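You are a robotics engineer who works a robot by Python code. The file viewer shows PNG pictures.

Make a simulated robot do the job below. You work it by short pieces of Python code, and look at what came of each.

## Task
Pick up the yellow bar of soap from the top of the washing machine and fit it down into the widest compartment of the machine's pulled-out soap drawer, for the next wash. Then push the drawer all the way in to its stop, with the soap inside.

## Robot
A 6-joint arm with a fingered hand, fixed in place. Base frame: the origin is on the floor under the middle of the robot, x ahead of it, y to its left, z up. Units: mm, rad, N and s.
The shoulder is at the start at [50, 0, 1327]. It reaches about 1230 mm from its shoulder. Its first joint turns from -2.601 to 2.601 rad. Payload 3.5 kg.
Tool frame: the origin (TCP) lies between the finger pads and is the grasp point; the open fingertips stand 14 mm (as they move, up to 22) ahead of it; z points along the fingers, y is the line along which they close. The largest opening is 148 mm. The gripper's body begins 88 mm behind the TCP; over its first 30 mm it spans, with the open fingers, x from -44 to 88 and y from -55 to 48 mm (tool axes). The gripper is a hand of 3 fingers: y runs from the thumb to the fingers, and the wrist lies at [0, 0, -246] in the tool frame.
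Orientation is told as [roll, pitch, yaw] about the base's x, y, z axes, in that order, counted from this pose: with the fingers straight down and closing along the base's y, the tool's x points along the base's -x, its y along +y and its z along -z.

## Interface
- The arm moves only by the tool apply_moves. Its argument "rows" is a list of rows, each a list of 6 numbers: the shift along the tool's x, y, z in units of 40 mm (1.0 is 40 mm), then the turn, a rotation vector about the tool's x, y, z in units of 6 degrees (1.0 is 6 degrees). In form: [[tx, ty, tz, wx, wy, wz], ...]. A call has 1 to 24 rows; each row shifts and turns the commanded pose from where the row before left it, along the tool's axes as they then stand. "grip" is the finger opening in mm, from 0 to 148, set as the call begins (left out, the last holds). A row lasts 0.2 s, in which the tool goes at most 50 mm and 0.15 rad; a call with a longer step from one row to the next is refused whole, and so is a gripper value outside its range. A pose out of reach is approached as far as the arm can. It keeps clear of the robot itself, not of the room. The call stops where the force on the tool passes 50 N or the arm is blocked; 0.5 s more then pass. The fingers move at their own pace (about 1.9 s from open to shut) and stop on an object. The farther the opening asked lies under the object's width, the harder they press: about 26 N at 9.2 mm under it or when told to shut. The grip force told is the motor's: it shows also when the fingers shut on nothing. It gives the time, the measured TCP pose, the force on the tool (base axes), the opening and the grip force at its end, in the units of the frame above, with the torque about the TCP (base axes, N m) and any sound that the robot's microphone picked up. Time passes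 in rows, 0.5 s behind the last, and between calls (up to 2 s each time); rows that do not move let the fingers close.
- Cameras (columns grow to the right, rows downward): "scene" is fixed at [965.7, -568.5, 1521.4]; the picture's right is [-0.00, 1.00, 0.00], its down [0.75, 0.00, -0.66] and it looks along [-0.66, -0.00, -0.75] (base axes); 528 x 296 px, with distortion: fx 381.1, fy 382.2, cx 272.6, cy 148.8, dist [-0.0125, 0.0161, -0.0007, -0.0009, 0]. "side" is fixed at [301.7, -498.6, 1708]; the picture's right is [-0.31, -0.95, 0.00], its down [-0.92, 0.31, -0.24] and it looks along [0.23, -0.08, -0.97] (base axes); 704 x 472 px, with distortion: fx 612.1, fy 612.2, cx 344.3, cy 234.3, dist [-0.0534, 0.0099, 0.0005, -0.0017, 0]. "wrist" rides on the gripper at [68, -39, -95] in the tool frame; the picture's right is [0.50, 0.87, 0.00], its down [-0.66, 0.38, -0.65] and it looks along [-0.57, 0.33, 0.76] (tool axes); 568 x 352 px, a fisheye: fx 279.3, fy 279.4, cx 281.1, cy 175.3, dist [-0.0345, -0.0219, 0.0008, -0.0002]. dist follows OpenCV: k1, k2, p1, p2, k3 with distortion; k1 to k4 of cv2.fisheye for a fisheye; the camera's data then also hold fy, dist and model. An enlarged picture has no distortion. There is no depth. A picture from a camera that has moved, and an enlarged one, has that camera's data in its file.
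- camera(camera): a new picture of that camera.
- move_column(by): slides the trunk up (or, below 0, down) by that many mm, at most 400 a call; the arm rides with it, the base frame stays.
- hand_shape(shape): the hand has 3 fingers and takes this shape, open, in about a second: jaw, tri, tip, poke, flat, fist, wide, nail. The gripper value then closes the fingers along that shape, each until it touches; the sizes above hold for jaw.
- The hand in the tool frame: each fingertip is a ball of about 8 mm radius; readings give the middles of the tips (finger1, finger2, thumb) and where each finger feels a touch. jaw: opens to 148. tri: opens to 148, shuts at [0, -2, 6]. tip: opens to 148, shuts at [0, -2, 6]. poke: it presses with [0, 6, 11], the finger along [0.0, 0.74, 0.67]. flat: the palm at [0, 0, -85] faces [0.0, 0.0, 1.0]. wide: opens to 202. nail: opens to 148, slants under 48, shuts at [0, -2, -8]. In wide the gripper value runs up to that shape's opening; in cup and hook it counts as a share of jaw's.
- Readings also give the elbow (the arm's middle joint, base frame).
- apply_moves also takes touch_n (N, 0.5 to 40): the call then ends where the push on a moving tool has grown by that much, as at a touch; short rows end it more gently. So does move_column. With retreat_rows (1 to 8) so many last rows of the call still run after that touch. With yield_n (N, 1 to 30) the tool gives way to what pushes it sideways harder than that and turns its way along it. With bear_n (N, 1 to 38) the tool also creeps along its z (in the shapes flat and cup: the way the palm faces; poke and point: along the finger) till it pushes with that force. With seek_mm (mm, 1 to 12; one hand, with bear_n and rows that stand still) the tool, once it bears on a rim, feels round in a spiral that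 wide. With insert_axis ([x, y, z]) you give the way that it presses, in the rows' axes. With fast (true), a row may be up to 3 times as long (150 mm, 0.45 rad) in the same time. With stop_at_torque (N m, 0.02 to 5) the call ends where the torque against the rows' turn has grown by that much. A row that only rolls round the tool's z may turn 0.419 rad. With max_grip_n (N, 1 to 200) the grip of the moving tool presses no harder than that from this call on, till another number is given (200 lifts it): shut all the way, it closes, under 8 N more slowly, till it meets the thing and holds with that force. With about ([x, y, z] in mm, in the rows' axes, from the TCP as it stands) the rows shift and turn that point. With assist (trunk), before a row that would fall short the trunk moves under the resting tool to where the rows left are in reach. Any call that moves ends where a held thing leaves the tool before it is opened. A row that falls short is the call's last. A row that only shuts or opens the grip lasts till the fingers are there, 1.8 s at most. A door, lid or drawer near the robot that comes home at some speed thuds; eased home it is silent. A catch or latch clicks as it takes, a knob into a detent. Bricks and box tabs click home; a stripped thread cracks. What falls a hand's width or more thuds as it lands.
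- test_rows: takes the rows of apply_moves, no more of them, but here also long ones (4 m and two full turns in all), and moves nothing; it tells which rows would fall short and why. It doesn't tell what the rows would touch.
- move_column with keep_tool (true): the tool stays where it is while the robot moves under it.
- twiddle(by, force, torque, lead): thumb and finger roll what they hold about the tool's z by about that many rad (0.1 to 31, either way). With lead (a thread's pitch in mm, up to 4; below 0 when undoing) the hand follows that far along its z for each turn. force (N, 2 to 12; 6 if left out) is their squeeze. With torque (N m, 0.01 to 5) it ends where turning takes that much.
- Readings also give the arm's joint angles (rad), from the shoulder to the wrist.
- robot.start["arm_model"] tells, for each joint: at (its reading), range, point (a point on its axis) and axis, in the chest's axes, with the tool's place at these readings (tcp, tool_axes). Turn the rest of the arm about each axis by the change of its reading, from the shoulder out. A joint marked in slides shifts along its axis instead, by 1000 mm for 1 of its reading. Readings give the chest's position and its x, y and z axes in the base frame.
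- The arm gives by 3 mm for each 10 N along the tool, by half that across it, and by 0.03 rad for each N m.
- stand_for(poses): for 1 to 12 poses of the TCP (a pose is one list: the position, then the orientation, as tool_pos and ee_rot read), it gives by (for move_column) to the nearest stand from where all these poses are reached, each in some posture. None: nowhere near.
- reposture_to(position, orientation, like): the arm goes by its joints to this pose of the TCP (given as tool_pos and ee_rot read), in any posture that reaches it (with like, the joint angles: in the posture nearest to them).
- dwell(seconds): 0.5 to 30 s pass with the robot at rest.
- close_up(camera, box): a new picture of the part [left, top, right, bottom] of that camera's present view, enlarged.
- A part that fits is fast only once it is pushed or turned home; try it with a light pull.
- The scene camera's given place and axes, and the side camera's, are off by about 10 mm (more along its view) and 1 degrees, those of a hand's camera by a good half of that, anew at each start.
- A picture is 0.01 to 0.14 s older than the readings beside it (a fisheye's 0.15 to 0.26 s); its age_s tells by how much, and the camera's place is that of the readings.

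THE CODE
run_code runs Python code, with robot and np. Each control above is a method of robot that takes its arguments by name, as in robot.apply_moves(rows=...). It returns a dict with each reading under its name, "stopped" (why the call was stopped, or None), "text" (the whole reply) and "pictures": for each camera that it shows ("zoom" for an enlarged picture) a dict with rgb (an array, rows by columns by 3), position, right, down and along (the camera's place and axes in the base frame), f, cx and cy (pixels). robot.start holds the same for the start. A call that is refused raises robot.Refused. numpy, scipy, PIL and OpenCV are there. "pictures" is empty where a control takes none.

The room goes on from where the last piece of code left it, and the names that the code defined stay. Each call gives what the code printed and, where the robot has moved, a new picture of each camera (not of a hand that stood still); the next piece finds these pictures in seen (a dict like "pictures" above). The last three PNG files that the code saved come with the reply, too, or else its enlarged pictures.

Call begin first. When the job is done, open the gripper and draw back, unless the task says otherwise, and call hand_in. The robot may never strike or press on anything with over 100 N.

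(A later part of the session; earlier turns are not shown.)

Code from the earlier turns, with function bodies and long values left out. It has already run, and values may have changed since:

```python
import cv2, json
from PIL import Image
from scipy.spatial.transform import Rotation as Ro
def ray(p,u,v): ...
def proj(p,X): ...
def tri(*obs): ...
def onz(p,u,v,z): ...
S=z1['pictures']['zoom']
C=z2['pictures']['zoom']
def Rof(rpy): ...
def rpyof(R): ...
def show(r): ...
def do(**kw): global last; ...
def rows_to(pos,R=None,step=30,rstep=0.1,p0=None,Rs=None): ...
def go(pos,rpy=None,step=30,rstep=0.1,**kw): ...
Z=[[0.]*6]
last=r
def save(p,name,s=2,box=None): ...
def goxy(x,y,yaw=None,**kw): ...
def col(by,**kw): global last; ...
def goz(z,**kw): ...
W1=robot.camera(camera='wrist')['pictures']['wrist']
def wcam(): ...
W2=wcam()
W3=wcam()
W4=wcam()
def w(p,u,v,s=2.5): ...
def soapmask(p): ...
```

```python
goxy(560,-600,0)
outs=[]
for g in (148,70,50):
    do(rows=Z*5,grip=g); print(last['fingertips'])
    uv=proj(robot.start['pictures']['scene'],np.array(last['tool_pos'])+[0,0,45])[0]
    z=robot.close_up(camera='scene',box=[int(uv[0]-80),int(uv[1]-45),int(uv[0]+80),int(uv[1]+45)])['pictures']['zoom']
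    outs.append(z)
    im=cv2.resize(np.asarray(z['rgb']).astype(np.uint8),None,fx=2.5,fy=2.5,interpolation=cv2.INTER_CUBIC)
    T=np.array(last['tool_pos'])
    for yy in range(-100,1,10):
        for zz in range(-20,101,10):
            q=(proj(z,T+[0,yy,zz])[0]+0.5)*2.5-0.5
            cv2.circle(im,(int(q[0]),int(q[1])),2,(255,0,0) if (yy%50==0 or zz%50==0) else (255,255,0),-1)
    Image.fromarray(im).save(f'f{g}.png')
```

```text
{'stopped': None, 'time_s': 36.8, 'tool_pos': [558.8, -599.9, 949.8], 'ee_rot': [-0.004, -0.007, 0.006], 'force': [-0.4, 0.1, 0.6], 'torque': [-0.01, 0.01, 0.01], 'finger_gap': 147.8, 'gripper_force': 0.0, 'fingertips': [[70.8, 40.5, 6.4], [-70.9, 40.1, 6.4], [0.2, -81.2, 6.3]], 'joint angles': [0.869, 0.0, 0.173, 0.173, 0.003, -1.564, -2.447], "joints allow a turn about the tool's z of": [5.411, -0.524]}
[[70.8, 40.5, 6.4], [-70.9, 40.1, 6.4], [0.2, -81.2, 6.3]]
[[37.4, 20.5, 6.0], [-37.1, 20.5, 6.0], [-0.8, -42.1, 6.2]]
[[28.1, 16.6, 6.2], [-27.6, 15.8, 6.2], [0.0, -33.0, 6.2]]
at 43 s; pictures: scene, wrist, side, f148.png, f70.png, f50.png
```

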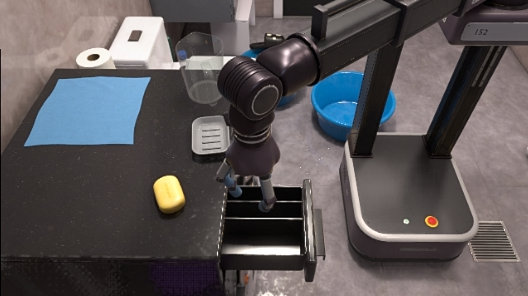

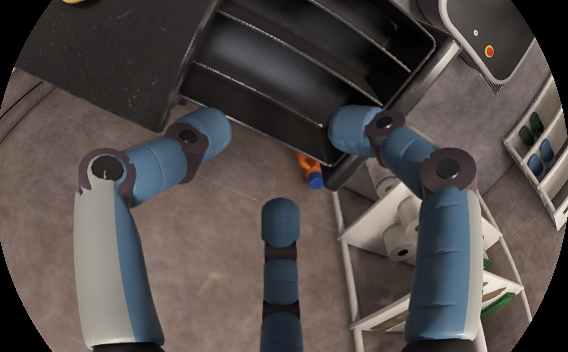

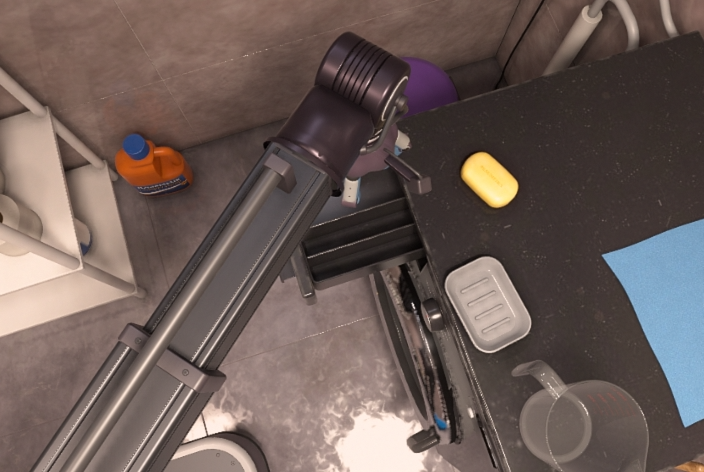

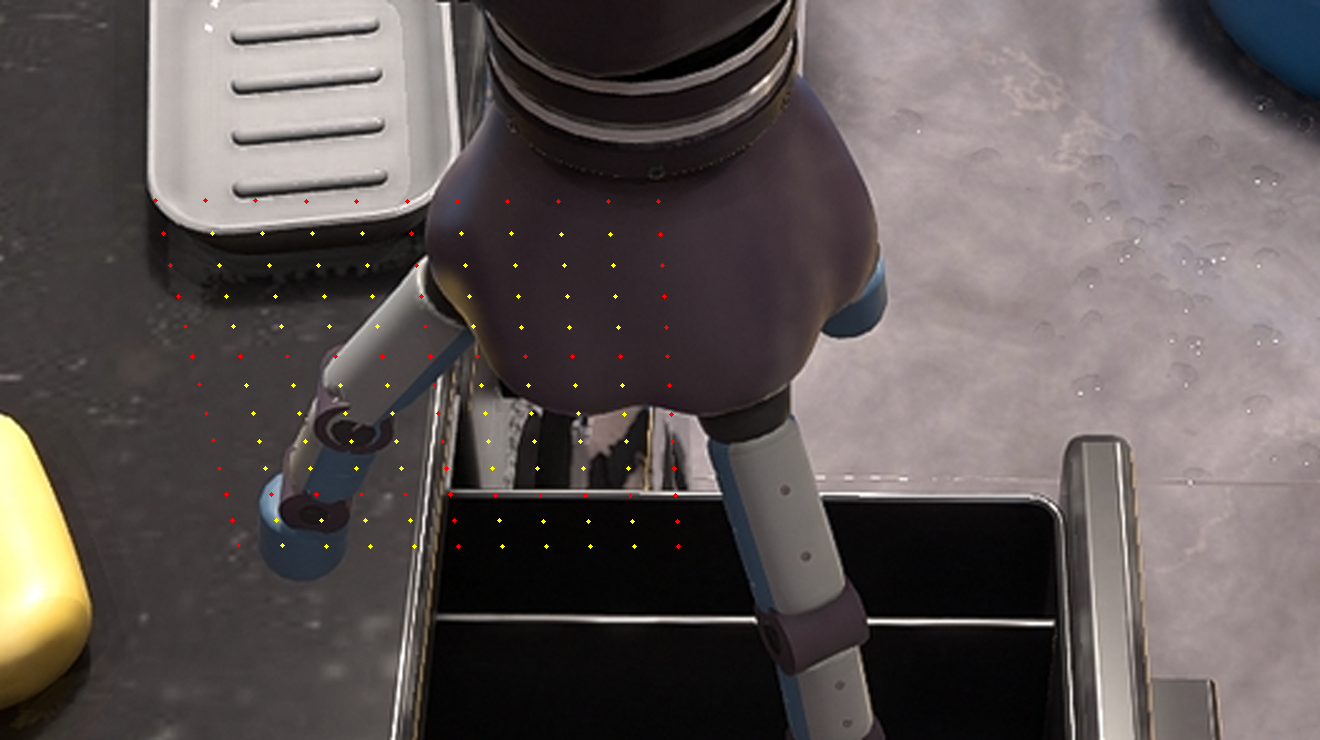

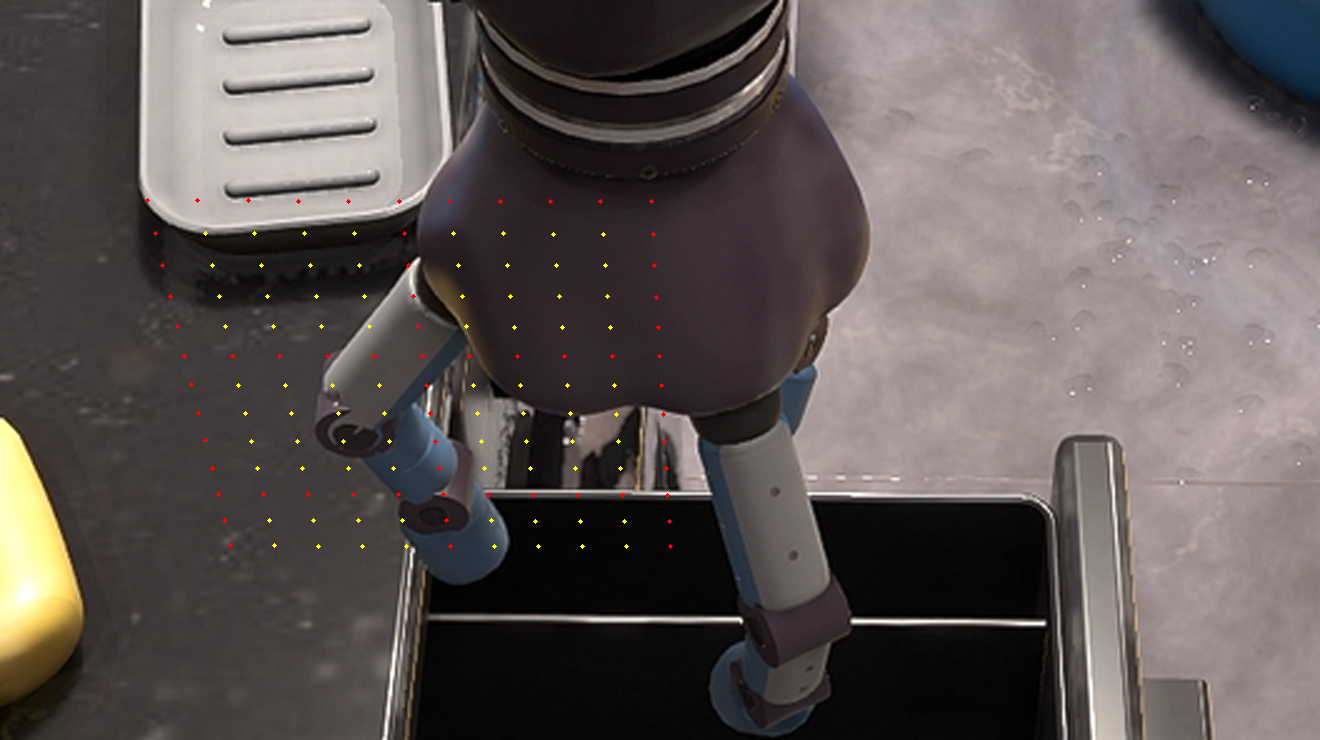

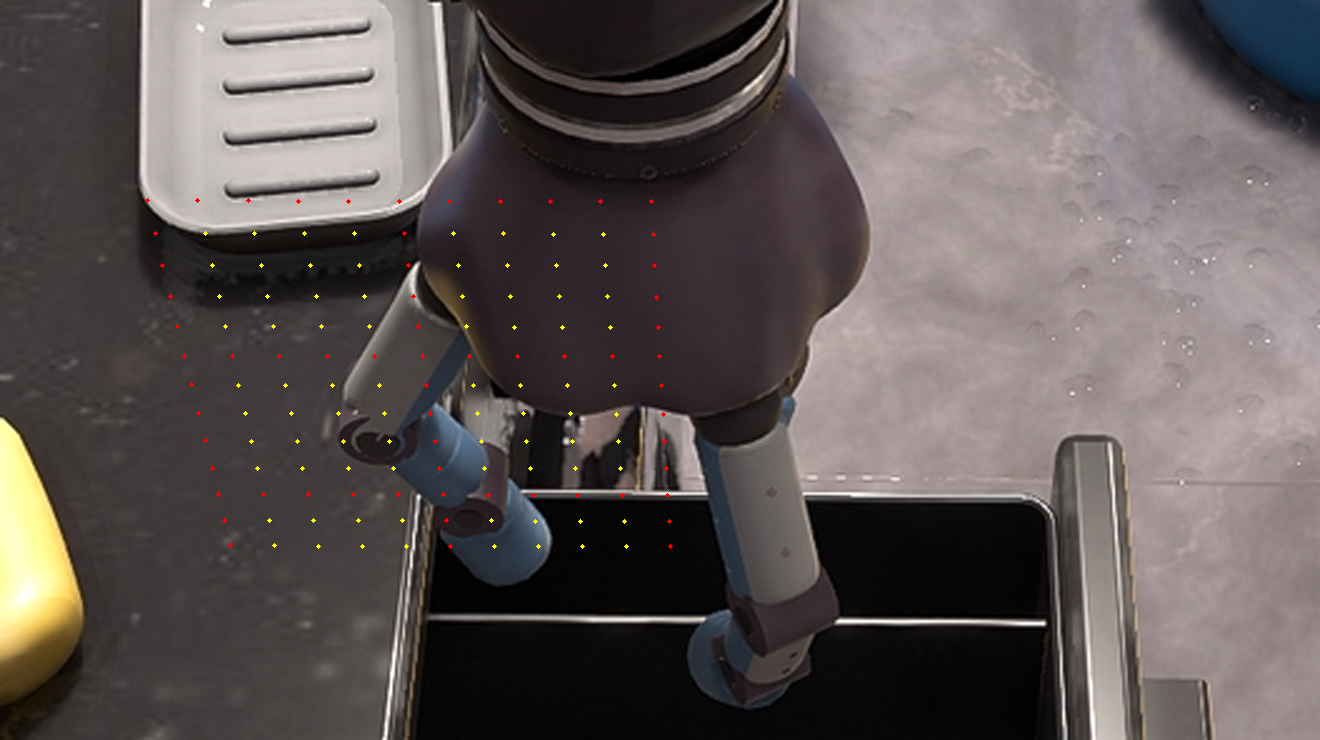

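```python
yawg=np.radians(-95)
goxy(524.5,-816.7,yawg,grip=130)
goxy(524.5,-816.7,yawg)
W5=wcam(); P5=dict(last); save(W5,'w5.png',2.5)
goz(915)
W6=wcam(); P6=dict(last); save(W6,'w6.png',2.5)
```

```text
{'stopped': None, 'time_s': 46.7, 'tool_pos': [525.3, -815.8, 949.7], 'ee_rot': [-0.004, 0.003, -1.66], 'force': [0.6, 0.0, 0.6], 'torque': [0.03, -0.01, -0.02], 'finger_gap': 129.9, 'gripper_force': 0.0, 'fingertips': [[62.9, 36.3, 6.0], [-63.0, 37.0, 6.1], [0.1, -72.7, 5.5]], 'joint angles': [1.044, 0.0, 0.253, 0.253, -0.002, -1.576, -0.953], "joints allow a turn about the tool's z of": [3.84, -1.92]}
{'stopped': None, 'time_s': 47.2, 'tool_pos': [524.0, -816.7, 949.9], 'ee_rot': [-0.004, -0.005, -1.662], 'force': [0.2, 0.1, 0.1], 'torque': [-0.01, -0.01, 0.01], 'finger_gap': 129.9, 'gripper_force': 0.1, 'fingertips': [[62.9, 36.3, 6.0], [-63.0, 37.0, 6.1], [0.1, -72.7, 5.5]], 'joint angles': [1.044, 0.0, 0.253, 0.253, -0.005, -1.569, -0.953], "joints allow a turn about the tool's z of": [3.84, -1.92]}
{'stopped': None, 'time_s': 48.8, 'tool_pos': [523.2, -815.5, 914.0], 'ee_rot': [-0.004, -0.005, -1.662], 'force': [-0.7, 0.4, -0.7], 'torque': [0.0, -0.03, 0.0], 'finger_gap': 129.9, 'gripper_force': 0.0, 'fingertips': [[62.9, 36.3, 6.0], [-63.0, 37.0, 6.1], [0.1, -72.7, 5.5]], 'joint angles': [1.044, 0.0, 0.251, 0.251, -0.007, -1.569, -0.953]}
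at 49 s; pictures: scene, wrist, side, w5.png, w6.png
```

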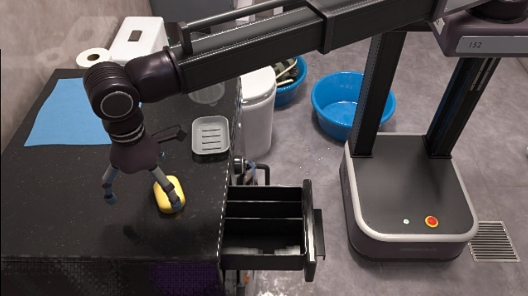

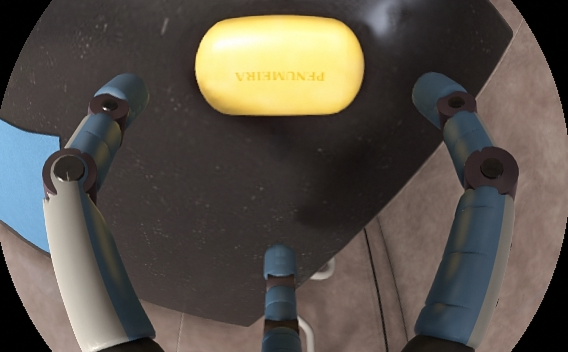

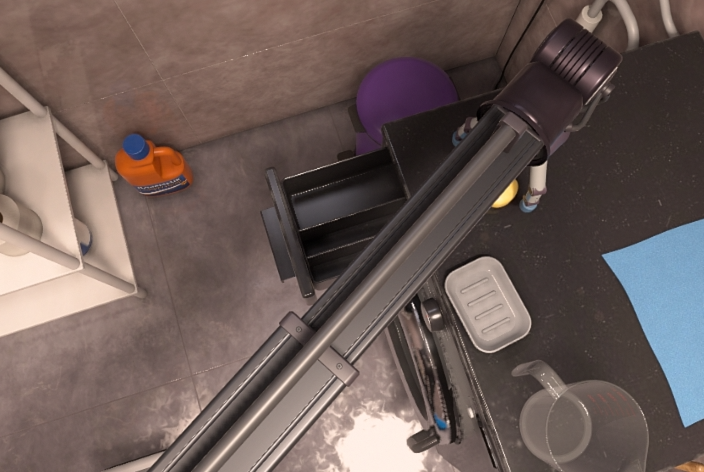

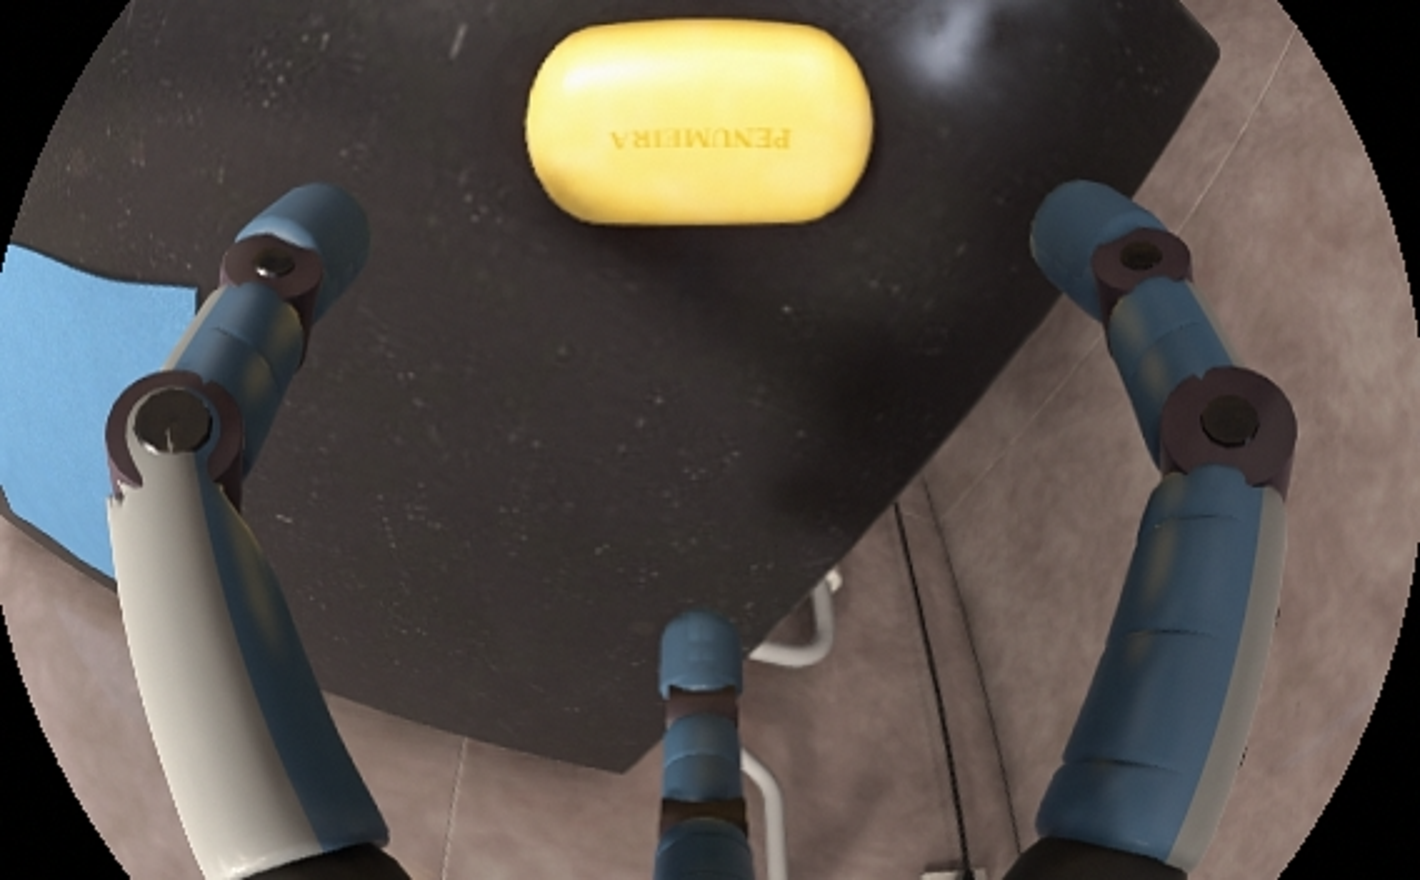

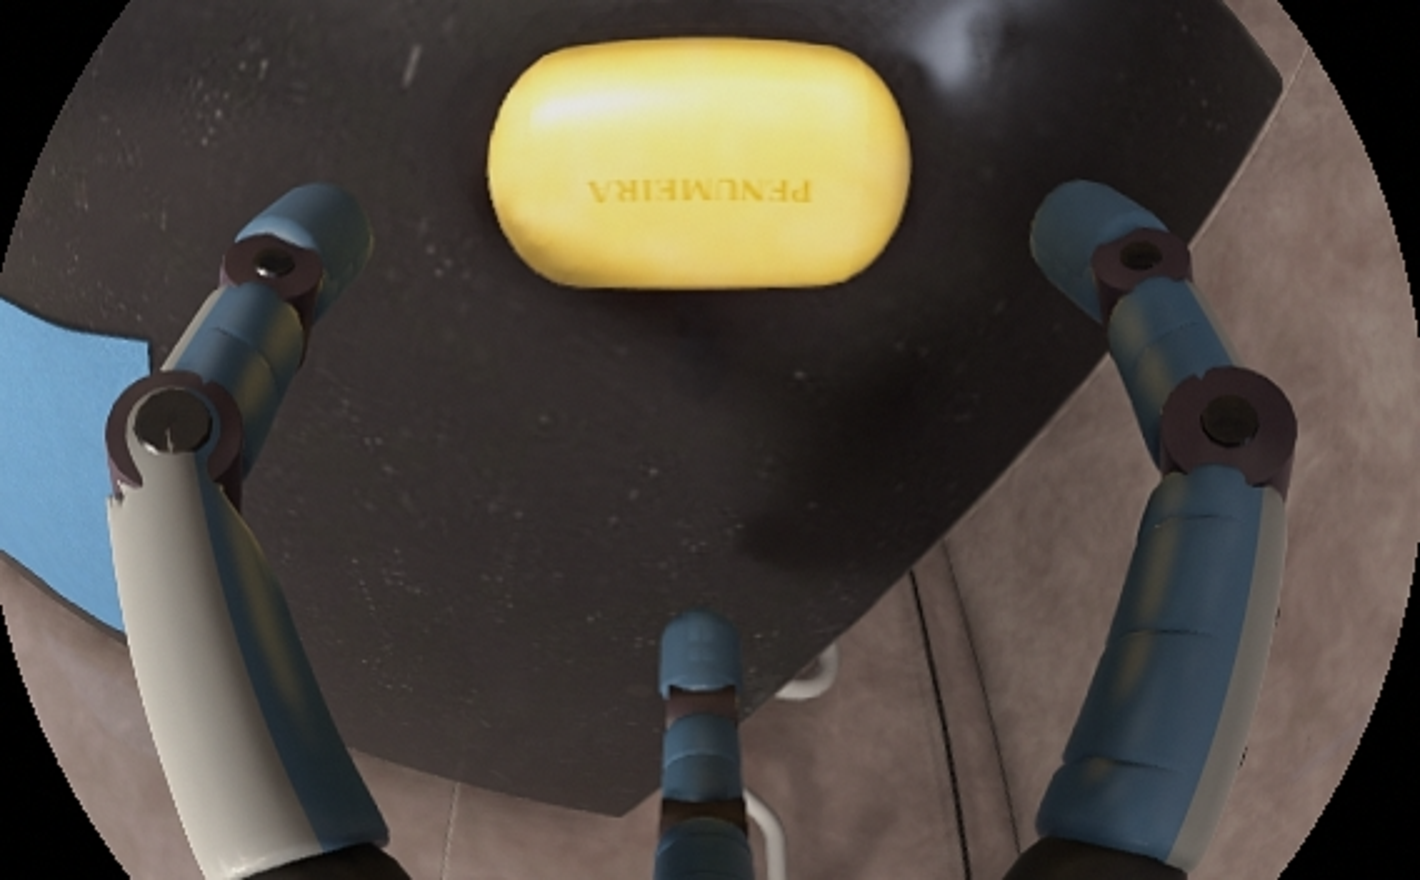

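```python
from scipy.optimize import least_squares
def corr(p,e):
    q=dict(p); M=np.stack([p['right'],p['down'],p['along']],1)
    q['position']=p['position']+M@e[:3]; M2=M@Ro.from_rotvec(e[3:6]).as_matrix()
    q['right'],q['down'],q['along']=M2.T; return q
feats={
'floorff':[w(W1,782,401),w(W2,871,231),w(W3,1042,452),w(W4,970,548)],
'rimff':[w(W1,800,503),w(W2,912,320),w(W3,1082,545),w(W4,996,636)],
'div1':[w(W1,914,373),w(W2,1042,154),w(W4,1090,556)],
'div2':[w(W1,981,297),w(W2,1106,73)],
'rimb':[w(W1,457,360),w(W2,504,111)],
'corner':[w(W1,410,446),w(W2,447,203),w(W3,842,520),w(W4,762,638),w(W5,1220,52),w(W6,1283,85)],
'P':[w(W3,798,177),w(W4,686,452),w(W1,174,108),w(W5,790,140),w(W6,810,191)],
'A':[w(W3,822,14),w(W4,698,338),w(W5,611,140),w(W6,590,191)],
'scratch':[w(W4,800,153),w(W5,458,40),w(W6,411,66)],
'speck':[w(W3,551,149),w(W5,786,309),w(W6,800,375)],
}
names=list(feats); X0=np.array([tri(*feats[n])[0] for n in names])
th,ph=np.meshgrid(np.linspace(0,2*np.pi,96,endpoint=False),np.linspace(-np.pi/2,np.pi/2,41))
sp=lambda v,e: np.sign(v)*np.abs(v)**e
def soap_pts(s):
    cx,cy,cz,a_,A,B,Cc,e1,e2=s
    x=A*sp(np.cos(ph),e1)*sp(np.cos(th),e2);y=B*sp(np.cos(ph),e1)*sp(np.sin(th),e2);z=Cc*sp(np.sin(ph),e1)
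    c,s_=np.cos(a_),np.sin(a_)
    return np.stack([cx+c*x-s_*y,cy+s_*x+c*y,cz+z],-1).reshape(-1,3)
sil=[]
ang=np.linspace(0,2*np.pi,32,endpoint=False); D=np.stack([np.cos(ang),np.sin(ang)],1)
for p in (W1,W3,W4,W5,W6):
    c=soapmask(p).astype(float); h=c@D.T; idx=h.argmax(0); ok=c[idx,1]>2
    sil.append((p,D[ok],h.max(0)[ok]))
def res(v):
    e=v[:6]; s=v[6:15]; X=v[15:].reshape(-1,3); r=[e[:3]/5*0.7,e[3:]/0.01*0.7]
    for n,x in zip(names,X):
        for p,u,vv in feats[n]: r.append(proj(corr(p,e),x)[0]-[u,vv])
    P=soap_pts(s)
    for p,d,h in sil: r.append(((proj(corr(p,e),P)@d.T).max(0)-h)*0.7)
    return np.concatenate(r)
v0=np.r_[np.zeros(6),[512,-790,864,np.radians(25),43,27.5,15,0.6,0.6],X0.ravel()]
sol=least_squares(res,v0,loss='soft_l1',x_scale='jac',diff_step=None)
E=sol.x[:6]; SP=sol.x[6:15]
print('cam',E.round(3)); print('soap',SP.round(2),np.degrees(SP[3])); print('rms',np.sqrt(np.mean(sol.fun**2)))
for n,x in zip(names,sol.x[15:].reshape(-1,3)): print(n,x.round(1))
T=np.array(P6['tool_pos']);R=Rof(P6['ee_rot'])
for t in P6['fingertips']:
    print(t,(T+R@t).round(1),(proj(corr(W6,E),T+R@t)[0]+.5)*2.5,(proj(W6,T+R@t)[0]+.5)*2.5)
```

```text
cam [-1.349 -0.415 -1.476 -0.002  0.012  0.002]
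soap [ 5.0996e+02 -7.8935e+02  8.6827e+02  4.4000e-01  4.2930e+01  2.8040e+01
  7.4700e+00  3.2000e-01  6.2000e-01] 24.99932325030759
rms 0.6377363241969074
floorff [ 615.9 -505.9  747.7]
rimff [ 619.6 -501.9  819.7]
div1 [ 535.4 -501.7  815.7]
div2 [ 491.9 -501.7  815.9]
rimb [ 621.5 -669.8  819.6]
corner [ 646.1 -671.9  850.1]
P [ 529.6 -780.7  881.4]
A [ 491.3 -798.6  880.9]
scratch [ 438.3 -795.4  849.1]
speck [ 563.2 -837.   852.1]
[62.9, 36.3, 6.0] [ 565.1 -756.2  907.5] [1070.55048054  229.33864641] [1076.18514805  225.86916742]
[-63.0, 37.0, 6.1] [ 554.3 -881.6  908.1] [703.47458248 621.98649261] [706.08810743 623.6152914 ]
[0.1, -72.7, 5.5] [ 450.8 -808.8  908.8] [332.26371795 228.90733209] [330.57190896 226.24807076]
at 49 s; pictures: none, as the robot has not moved
```

```python
goz(880,touch_n=3)
r=col(-22,touch_n=2); print(r['text'])
W7=wcam(); save(W7,'w7.png',2.5)
```

```text
{'stopped': None, 'time_s': 52.1, 'tool_pos': [523.1, -816.6, 882.1], 'ee_rot': [-0.004, -0.005, -1.662], 'force': [0.6, -0.1, -0.4], 'torque': [0.02, -0.01, -0.01], 'finger_gap': 129.9, 'gripper_force': 0.0, 'fingertips': [[62.9, 36.3, 6.0], [-63.0, 37.0, 6.1], [0.1, -72.7, 5.5]], 'joint angles': [1.044, 0.0, 0.251, 0.251, -0.007, -1.569, -0.953]}
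{'stopped': 'the force on the tool changed by as much as was asked; the commanded pose is now the measured one', 'time_s': 54.1, 'tool_pos': [522.8, -817.2, 864.0], 'ee_rot': [-0.002, -0.002, -1.661], 'force': [0.5, 0.1, 0.2], 'torque': [0.06, -0.05, -0.02], 'finger_gap': 130.1, 'gripper_force': 0.1, 'fingertips': [[64.1, 36.3, 5.9], [-63.0, 37.0, 6.1], [0.1, -72.7, 5.5]], 'touch': [[67.2, 39.1, 12.9], None, None], 'joint angles': [1.045, 0.0, 0.251, 0.251, -0.002, -1.571, -0.955]}
time_s: 54.1
tool_pos: [522.8, -817.2, 864.0]
ee_rot: [-0.002, -0.002, -1.661]
force: [0.5, 0.1, 0.2]
torque: [0.06, -0.05, -0.02]
finger_gap: 130.1
gripper_force: 0.1
shape: jaw
fingertips: [[64.1, 36.3, 5.9], [-63.0, 37.0, 6.1], [0.1, -72.7, 5.5]]
touch: [[67.2, 39.1, 12.9], -, -]
joint angles: [1.045, 0.0, 0.251, 0.251, -0.002, -1.571, -0.955]
elbow: [475.0, -729.8, 1110.0]
trunk travel left (down, up): [-625.0, 345.0]
chest position: [1.1, 0.5, 1109.4]
chest axes: [[1.0, -0.0001, 0.0002], [0.0001, 1.0, 0.0], [-0.0002, 0.0, 1.0]]
stopped: the force on the tool changed by as much as was asked; the commanded pose is now the measured one
at 55 s; pictures: scene, wrist, side, w7.png
```

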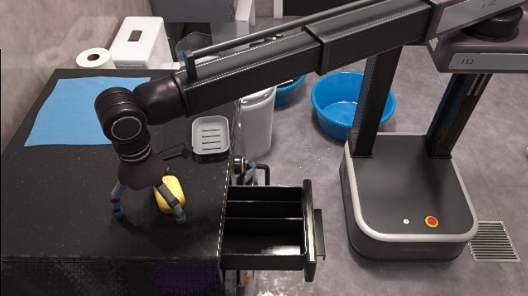

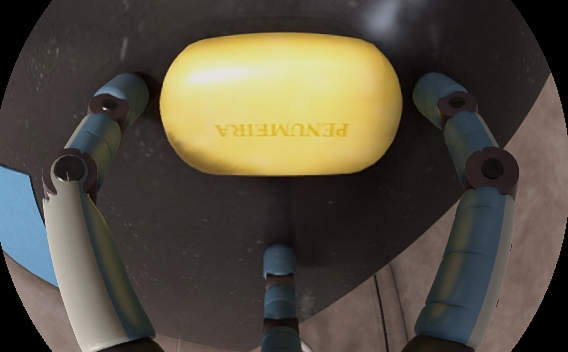

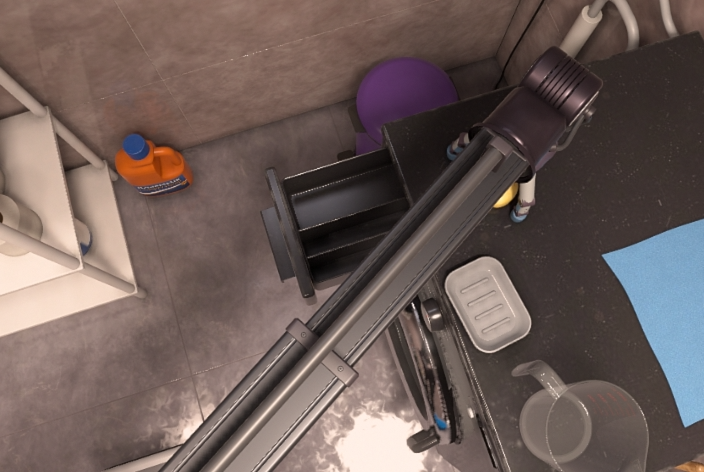

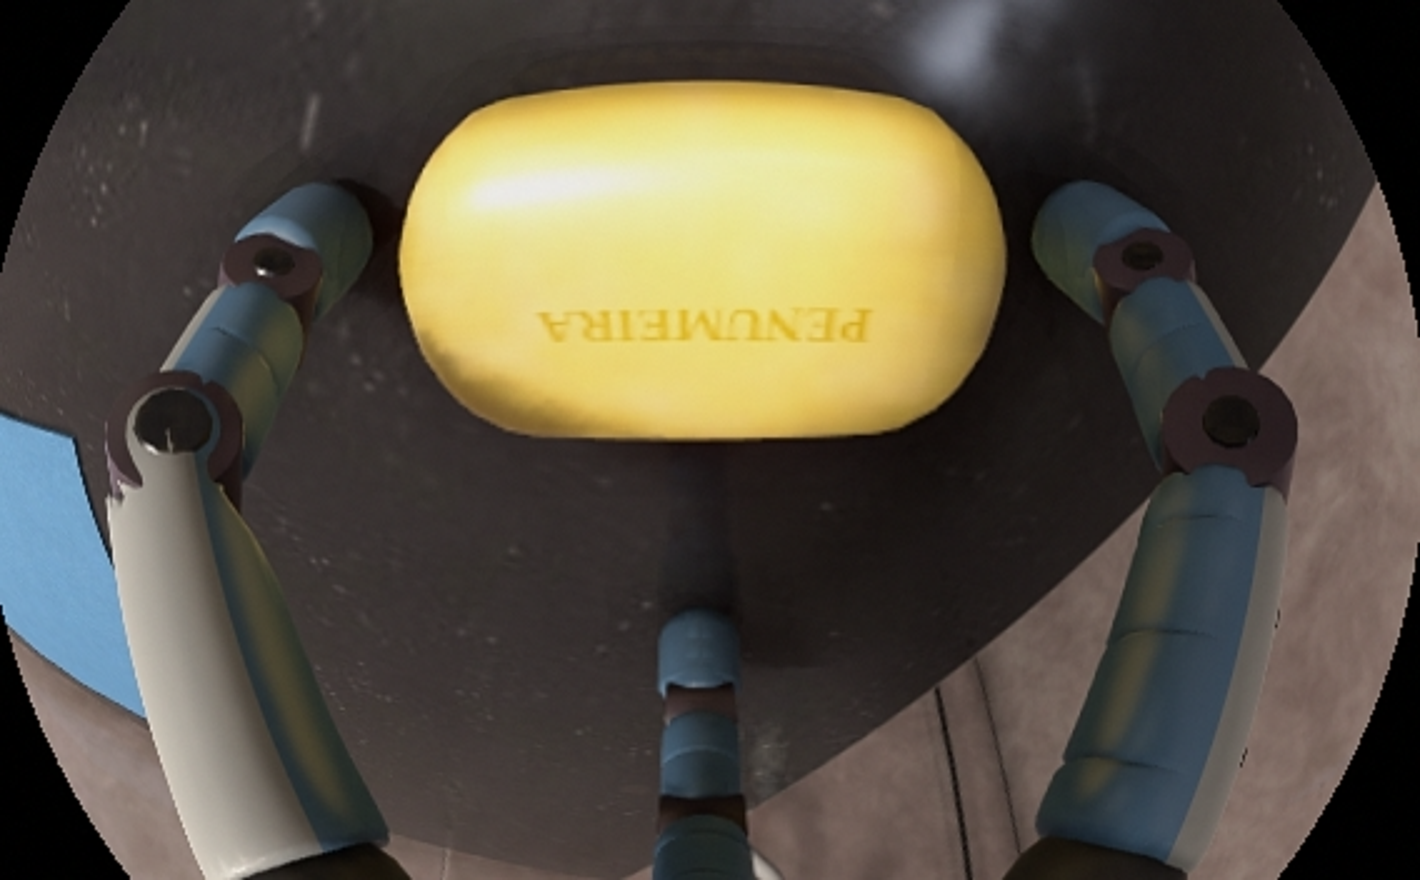

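```python
col(6.5)
for g in (114,108,104):
    r=do(rows=Z*3,grip=g,max_grip_n=14); show(r)
W8=wcam(); save(W8,'w8.png',2.5)
```

```text
{'stopped': None, 'time_s': 55.3, 'tool_pos': [522.9, -816.9, 869.9], 'ee_rot': [-0.002, -0.006, -1.659], 'force': [0.4, 0.6, -0.2], 'torque': [-0.01, 0.03, -0.04], 'finger_gap': 130.4, 'gripper_force': 0.0, 'fingertips': [[62.5, 36.2, 5.7], [-63.1, 36.6, 6.7], [0.1, -72.7, 5.5]], 'joint angles': [1.045, 0.0, 0.251, 0.251, -0.005, -1.569, -0.955]}
{'stopped': None, 'time_s': 57.2, 'tool_pos': [522.8, -817.0, 869.8], 'ee_rot': [-0.002, -0.006, -1.659], 'force': [0.7, 0.3, -0.6], 'mean force': [0.1, 0.02, 0.18], 'torque': [-0.01, -0.01, 0.04], 'finger_gap': 112.7, 'gripper_force': 0.0, 'fingertips': [[55.6, 31.9, 6.0], [-55.9, 32.2, 6.6], [0.6, -65.1, 5.9]], 'joint angles': [1.045, 0.0, 0.251, 0.251, -0.007, -1.569, -0.955], "joints allow a turn about the tool's z of": [3.84, -1.92]}
{'stopped': None, 'time_s': 58.4, 'tool_pos': [522.8, -817.0, 869.8], 'ee_rot': [-0.002, -0.006, -1.659], 'force': [-0.1, 1.3, -0.9], 'mean force': [-0.14, 0.23, 0.09], 'torque': [-0.01, -0.01, -0.01], 'finger_gap': 107.7, 'gripper_force': 0.1, 'fingertips': [[54.2, 30.8, 5.9], [-53.6, 31.2, 5.8], [0.7, -61.6, 5.6]], 'joint angles': [1.045, 0.0, 0.251, 0.251, -0.007, -1.569, -0.955], "joints allow a turn about the tool's z of": [3.84, -1.92]}
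{'stopped': None, 'time_s': 59.4, 'tool_pos': [522.9, -817.0, 869.8], 'ee_rot': [-0.002, -0.006, -1.659], 'force': [0.4, 0.0, -0.2], 'mean force': [0.21, 0.21, -0.3], 'torque': [0.03, 0.02, 0.02], 'finger_gap': 102.8, 'gripper_force': 0.0, 'fingertips': [[53.0, 29.5, 6.0], [-50.3, 29.5, 5.8], [0.3, -60.8, 7.0]], 'joint angles': [1.045, 0.0, 0.251, 0.251, -0.007, -1.569, -0.955], "joints allow a turn about the tool's z of": [3.84, -1.92]}
at 60 s; pictures: scene, wrist, side, w8.png
```

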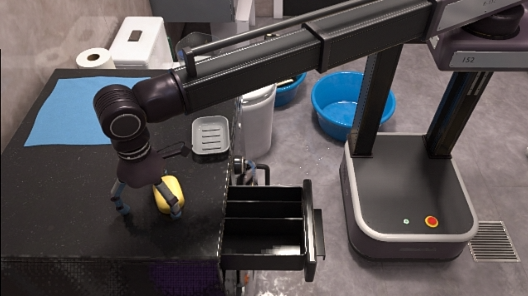

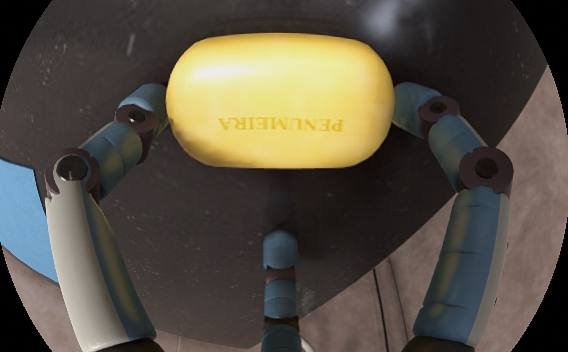

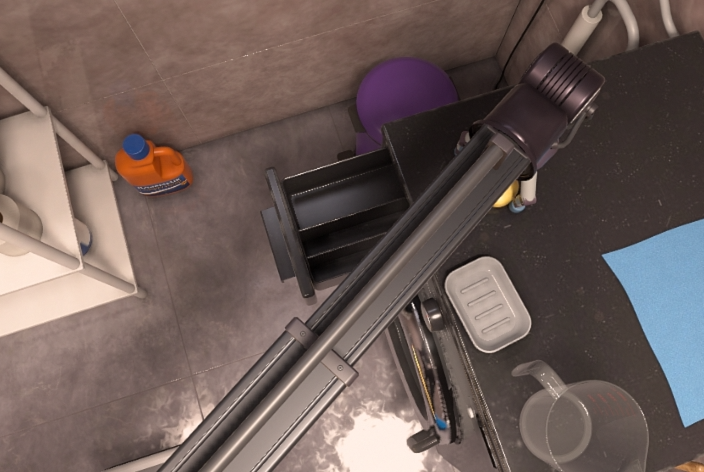

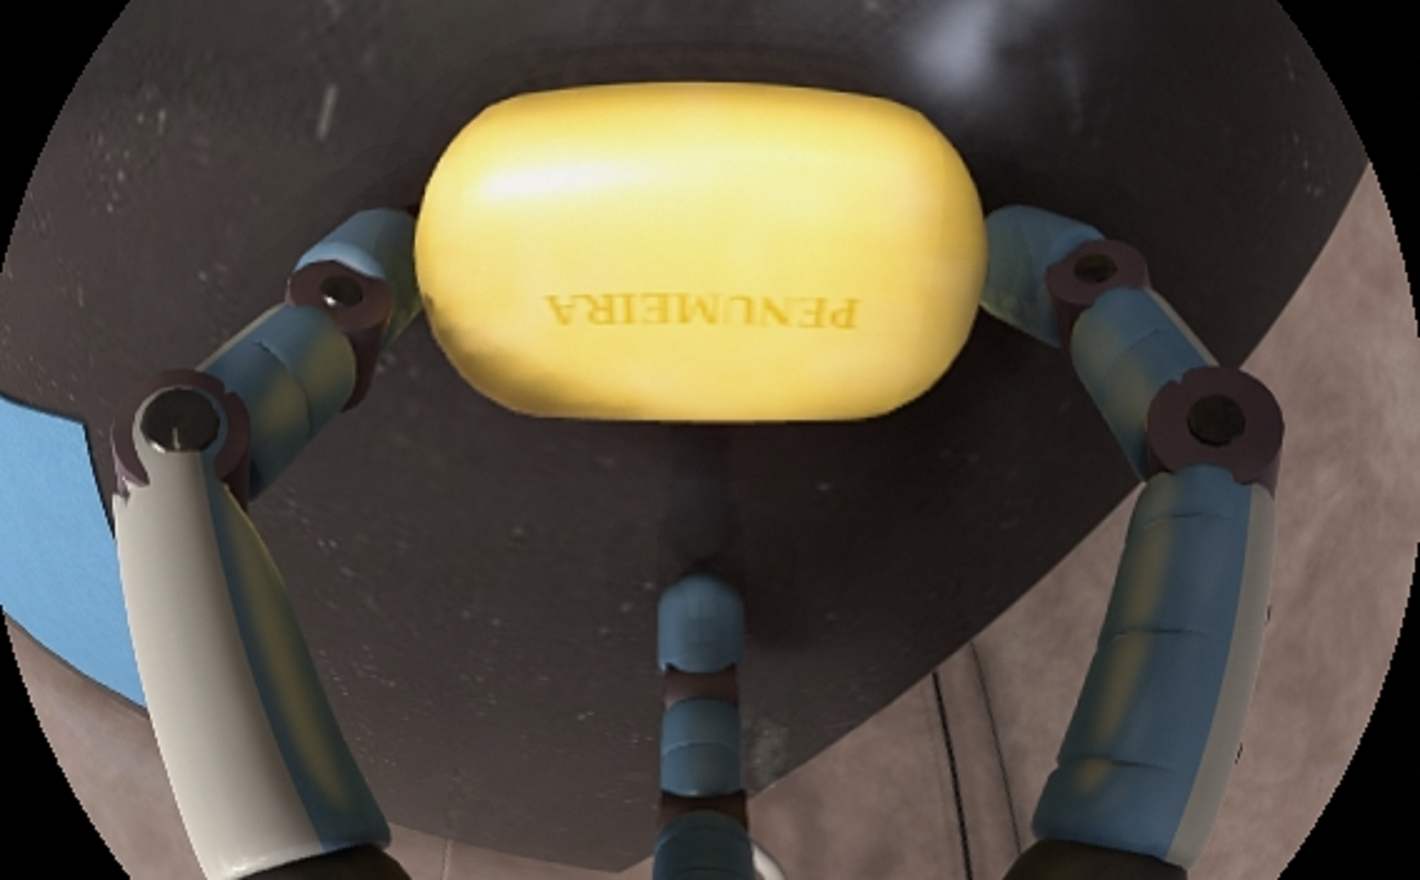

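```python
for g in (100,96):
    r=do(rows=Z*3,grip=g); show(r)
W9=wcam(); save(W9,'w9.png',2.5)
```

```text
{'stopped': None, 'time_s': 61.1, 'tool_pos': [522.9, -817.0, 869.8], 'ee_rot': [-0.002, -0.006, -1.659], 'force': [-0.4, -0.8, -0.3], 'mean force': [0.16, -0.17, 0.22], 'torque': [0.0, 0.02, 0.0], 'finger_gap': 96.2, 'gripper_force': 1.2, 'fingertips': [[48.6, 29.0, 5.2], [-46.4, 26.6, 5.5], [0.5, -57.1, 6.0]], 'touch': [[45.4, 23.8, 6.5], None, [3.4, -50.4, 5.3]], 'joint angles': [1.045, 0.0, 0.251, 0.251, -0.007, -1.569, -0.955], "joints allow a turn about the tool's z of": [3.84, -1.92]}
{'stopped': None, 'time_s': 61.9, 'tool_pos': [522.8, -817.0, 869.8], 'ee_rot': [-0.004, -0.004, -1.66], 'force': [0.0, -0.3, -0.2], 'mean force': [-0.03, 0.11, -0.18], 'torque': [-0.01, 0.0, 0.02], 'finger_gap': 97.0, 'gripper_force': 0.0, 'fingertips': [[49.7, 29.8, 6.5], [-47.5, 26.8, 5.9], [0.5, -57.1, 6.0]], 'touch': [[46.0, 23.3, 6.5], None, [3.4, -50.8, 6.1]], 'joint angles': [1.045, 0.0, 0.251, 0.251, -0.007, -1.569, -0.955], "joints allow a turn about the tool's z of": [3.84, -1.92]}
at 62 s; pictures: scene, wrist, side, w9.png
```

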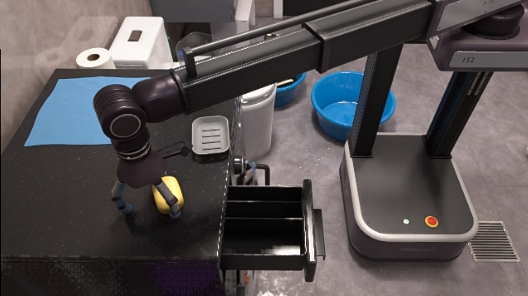

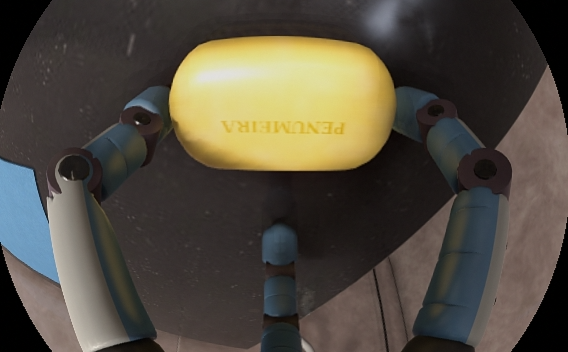

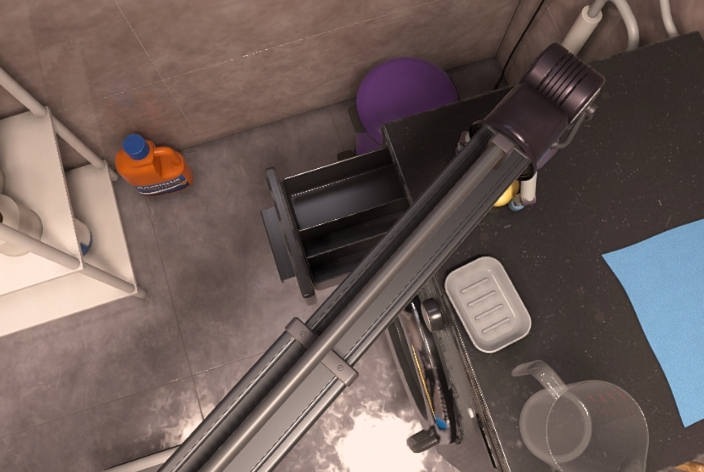

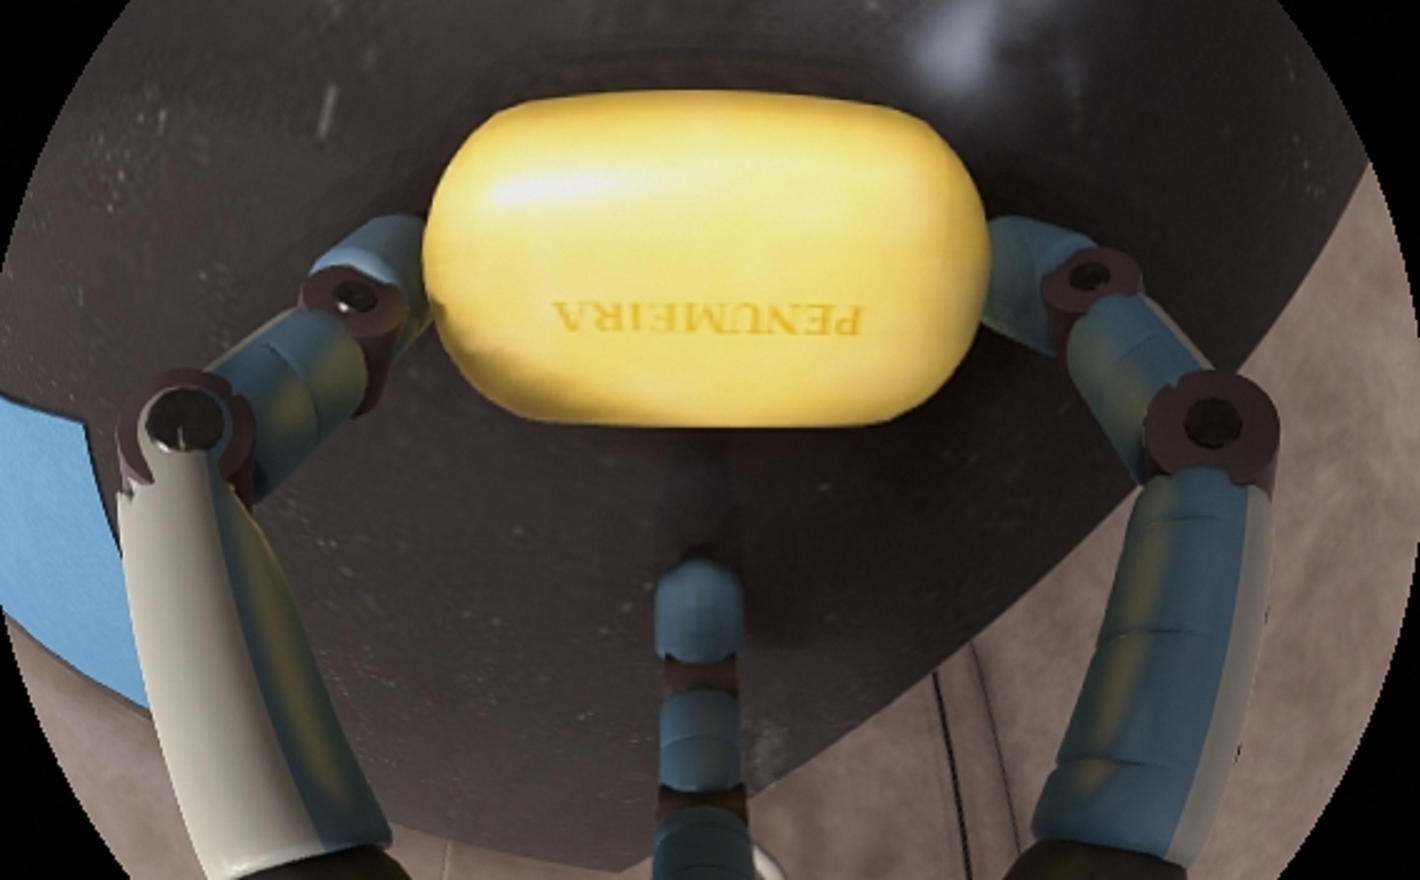

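```python
for g in (92,88):
    r=do(rows=Z*4,grip=g); show(r)
    if r['gripper_force']>8: break
W9=wcam(); save(W9,'w9.png',2.5)
```

```text
{'stopped': None, 'time_s': 64.0, 'tool_pos': [522.8, -817.0, 869.8], 'ee_rot': [-0.004, -0.006, -1.661], 'force': [-0.1, -0.2, 0.6], 'mean force': [0.21, 0.24, -0.2], 'torque': [0.0, -0.05, -0.02], 'finger_gap': 93.8, 'gripper_force': 3.2, 'fingertips': [[50.0, 29.7, 5.9], [-45.2, 25.9, 5.9], [0.5, -56.0, 6.3]], 'touch': [[46.8, 24.1, 5.7], None, [2.6, -51.2, 6.0]], 'joint angles': [1.045, 0.0, 0.251, 0.251, -0.005, -1.569, -0.955], "joints allow a turn about the tool's z of": [3.84, -1.92]}
{'stopped': None, 'time_s': 65.5, 'tool_pos': [522.9, -817.1, 869.8], 'ee_rot': [-0.004, -0.006, -1.661], 'force': [0.7, -0.4, -1.4], 'mean force': [0.16, -0.12, 0.01], 'torque': [-0.01, 0.02, 0.0], 'finger_gap': 88.7, 'gripper_force': 1.7, 'fingertips': [[48.0, 30.2, 6.4], [-39.0, 22.6, 5.9], [0.2, -53.3, 5.6]], 'touch': [[44.8, 24.5, 6.2], None, [1.8, -49.6, 6.2]], 'joint angles': [1.045, 0.0, 0.251, 0.251, -0.007, -1.569, -0.955], "joints allow a turn about the tool's z of": [3.84, -1.92]}
at 66 s; pictures: scene, wrist, side, w9.png
```

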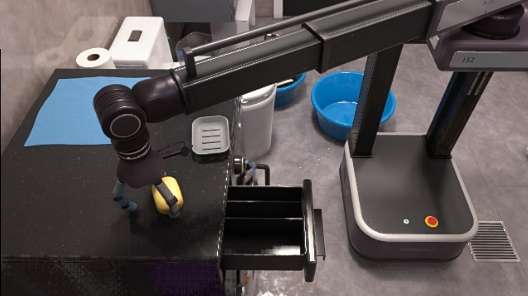

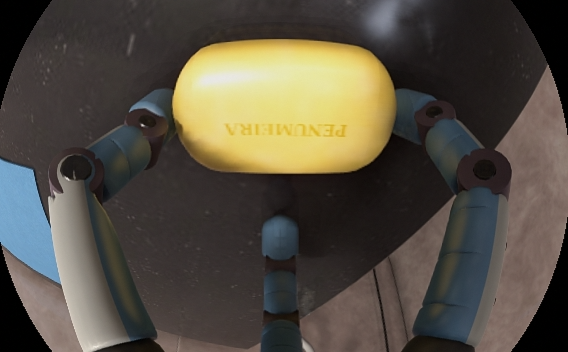

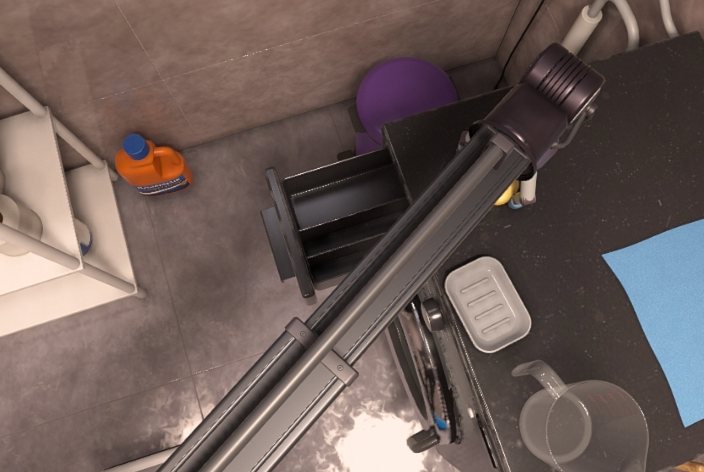

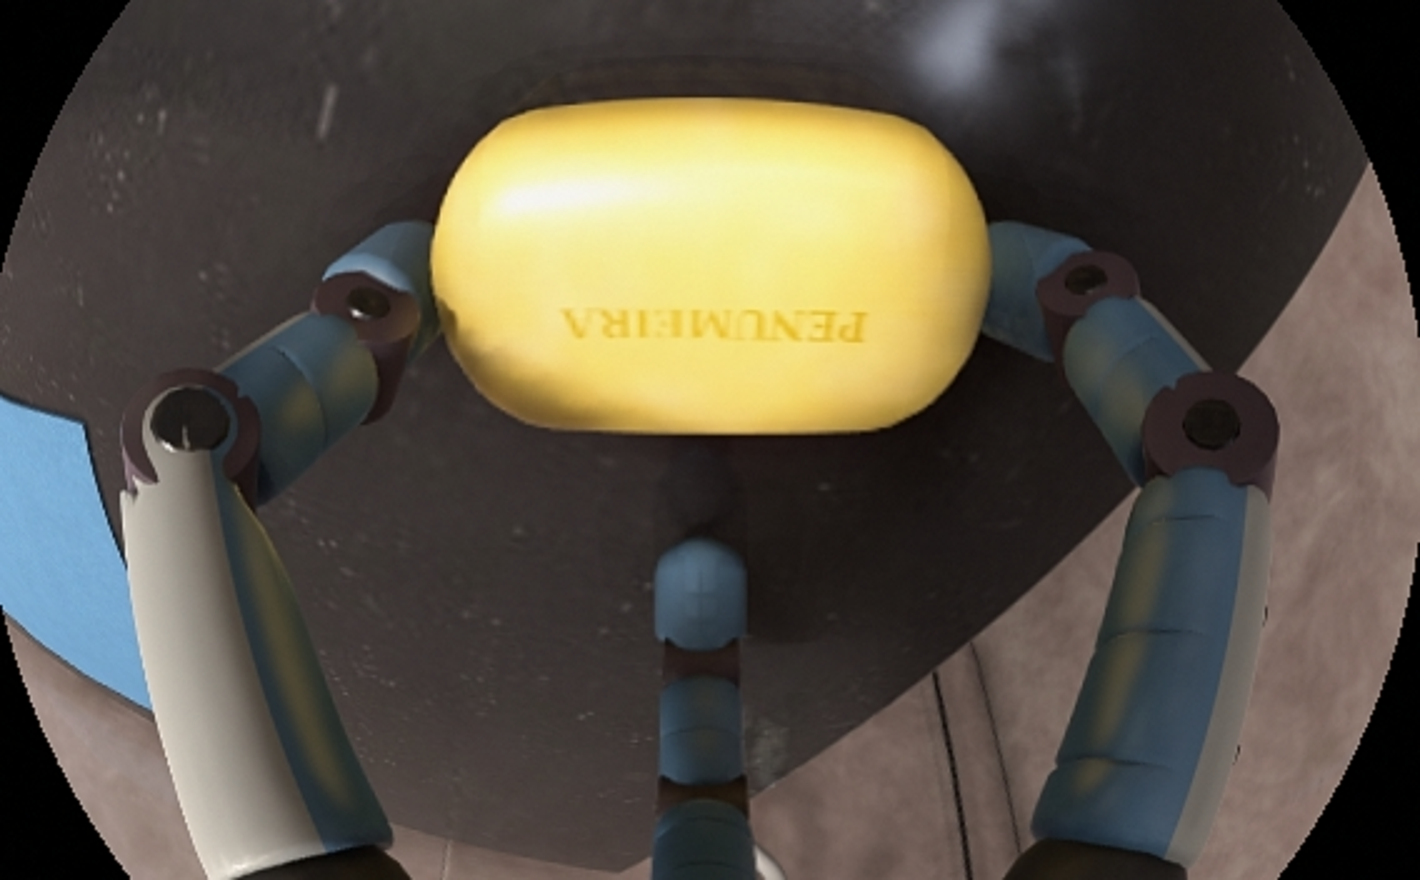

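```python
r=robot.dwell(seconds=2); show(r)
col(8,touch_n=8)
r=robot.dwell(seconds=3); show(r); last=r
W10=wcam(); save(W10,'w10.png',2.5)
z=robot.close_up(camera='scene',box=[100,160,220,228])['pictures']['zoom']; save(z,'z.png',2)
```

```text
{'stopped': None, 'time_s': 68.0, 'tool_pos': [522.9, -817.0, 869.8], 'ee_rot': [-0.004, -0.006, -1.661], 'force': [0.4, 0.0, -0.3], 'mean force': [0.21, -0.01, 0.28], 'torque': [-0.02, 0.0, 0.0], 'finger_gap': 88.4, 'gripper_force': 2.6, 'fingertips': [[48.0, 30.2, 6.4], [-37.7, 22.1, 5.7], [0.2, -53.3, 5.6]], 'touch': [[45.4, 25.7, 6.5], None, [3.7, -48.7, 5.7]], 'joint angles': [1.044, 0.0, 0.251, 0.251, -0.007, -1.569, -0.955]}
{'stopped': None, 'time_s': 69.4, 'tool_pos': [522.6, -817.5, 878.1], 'ee_rot': [-0.004, -0.006, -1.661], 'force': [-0.2, 0.7, -0.7], 'torque': [-0.02, 0.0, -0.01], 'finger_gap': 88.3, 'gripper_force': 0.9, 'fingertips': [[48.0, 30.2, 6.4], [-39.9, 23.2, 6.2], [0.2, -53.3, 5.6]], 'touch': [[44.3, 25.6, 6.4], None, [3.4, -48.4, 5.3]], 'joint angles': [1.045, 0.0, 0.251, 0.251, -0.007, -1.567, -0.955]}
{'stopped': None, 'time_s': 72.4, 'tool_pos': [522.6, -817.5, 878.1], 'ee_rot': [-0.004, -0.006, -1.661], 'force': [-0.1, -0.2, -0.8], 'mean force': [0.05, 0.19, -0.97], 'torque': [-0.02, -0.02, 0.0], 'finger_gap': 88.4, 'gripper_force': 2.2, 'fingertips': [[48.0, 30.2, 6.4], [-38.2, 22.5, 5.9], [0.2, -53.3, 5.6]], 'touch': [[45.3, 24.6, 6.7], None, [3.8, -49.0, 5.8]], 'joint angles': [1.045, 0.0, 0.251, 0.251, -0.007, -1.567, -0.955]}
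at 73 s; pictures: scene, wrist, side, w10.png, z.png
```

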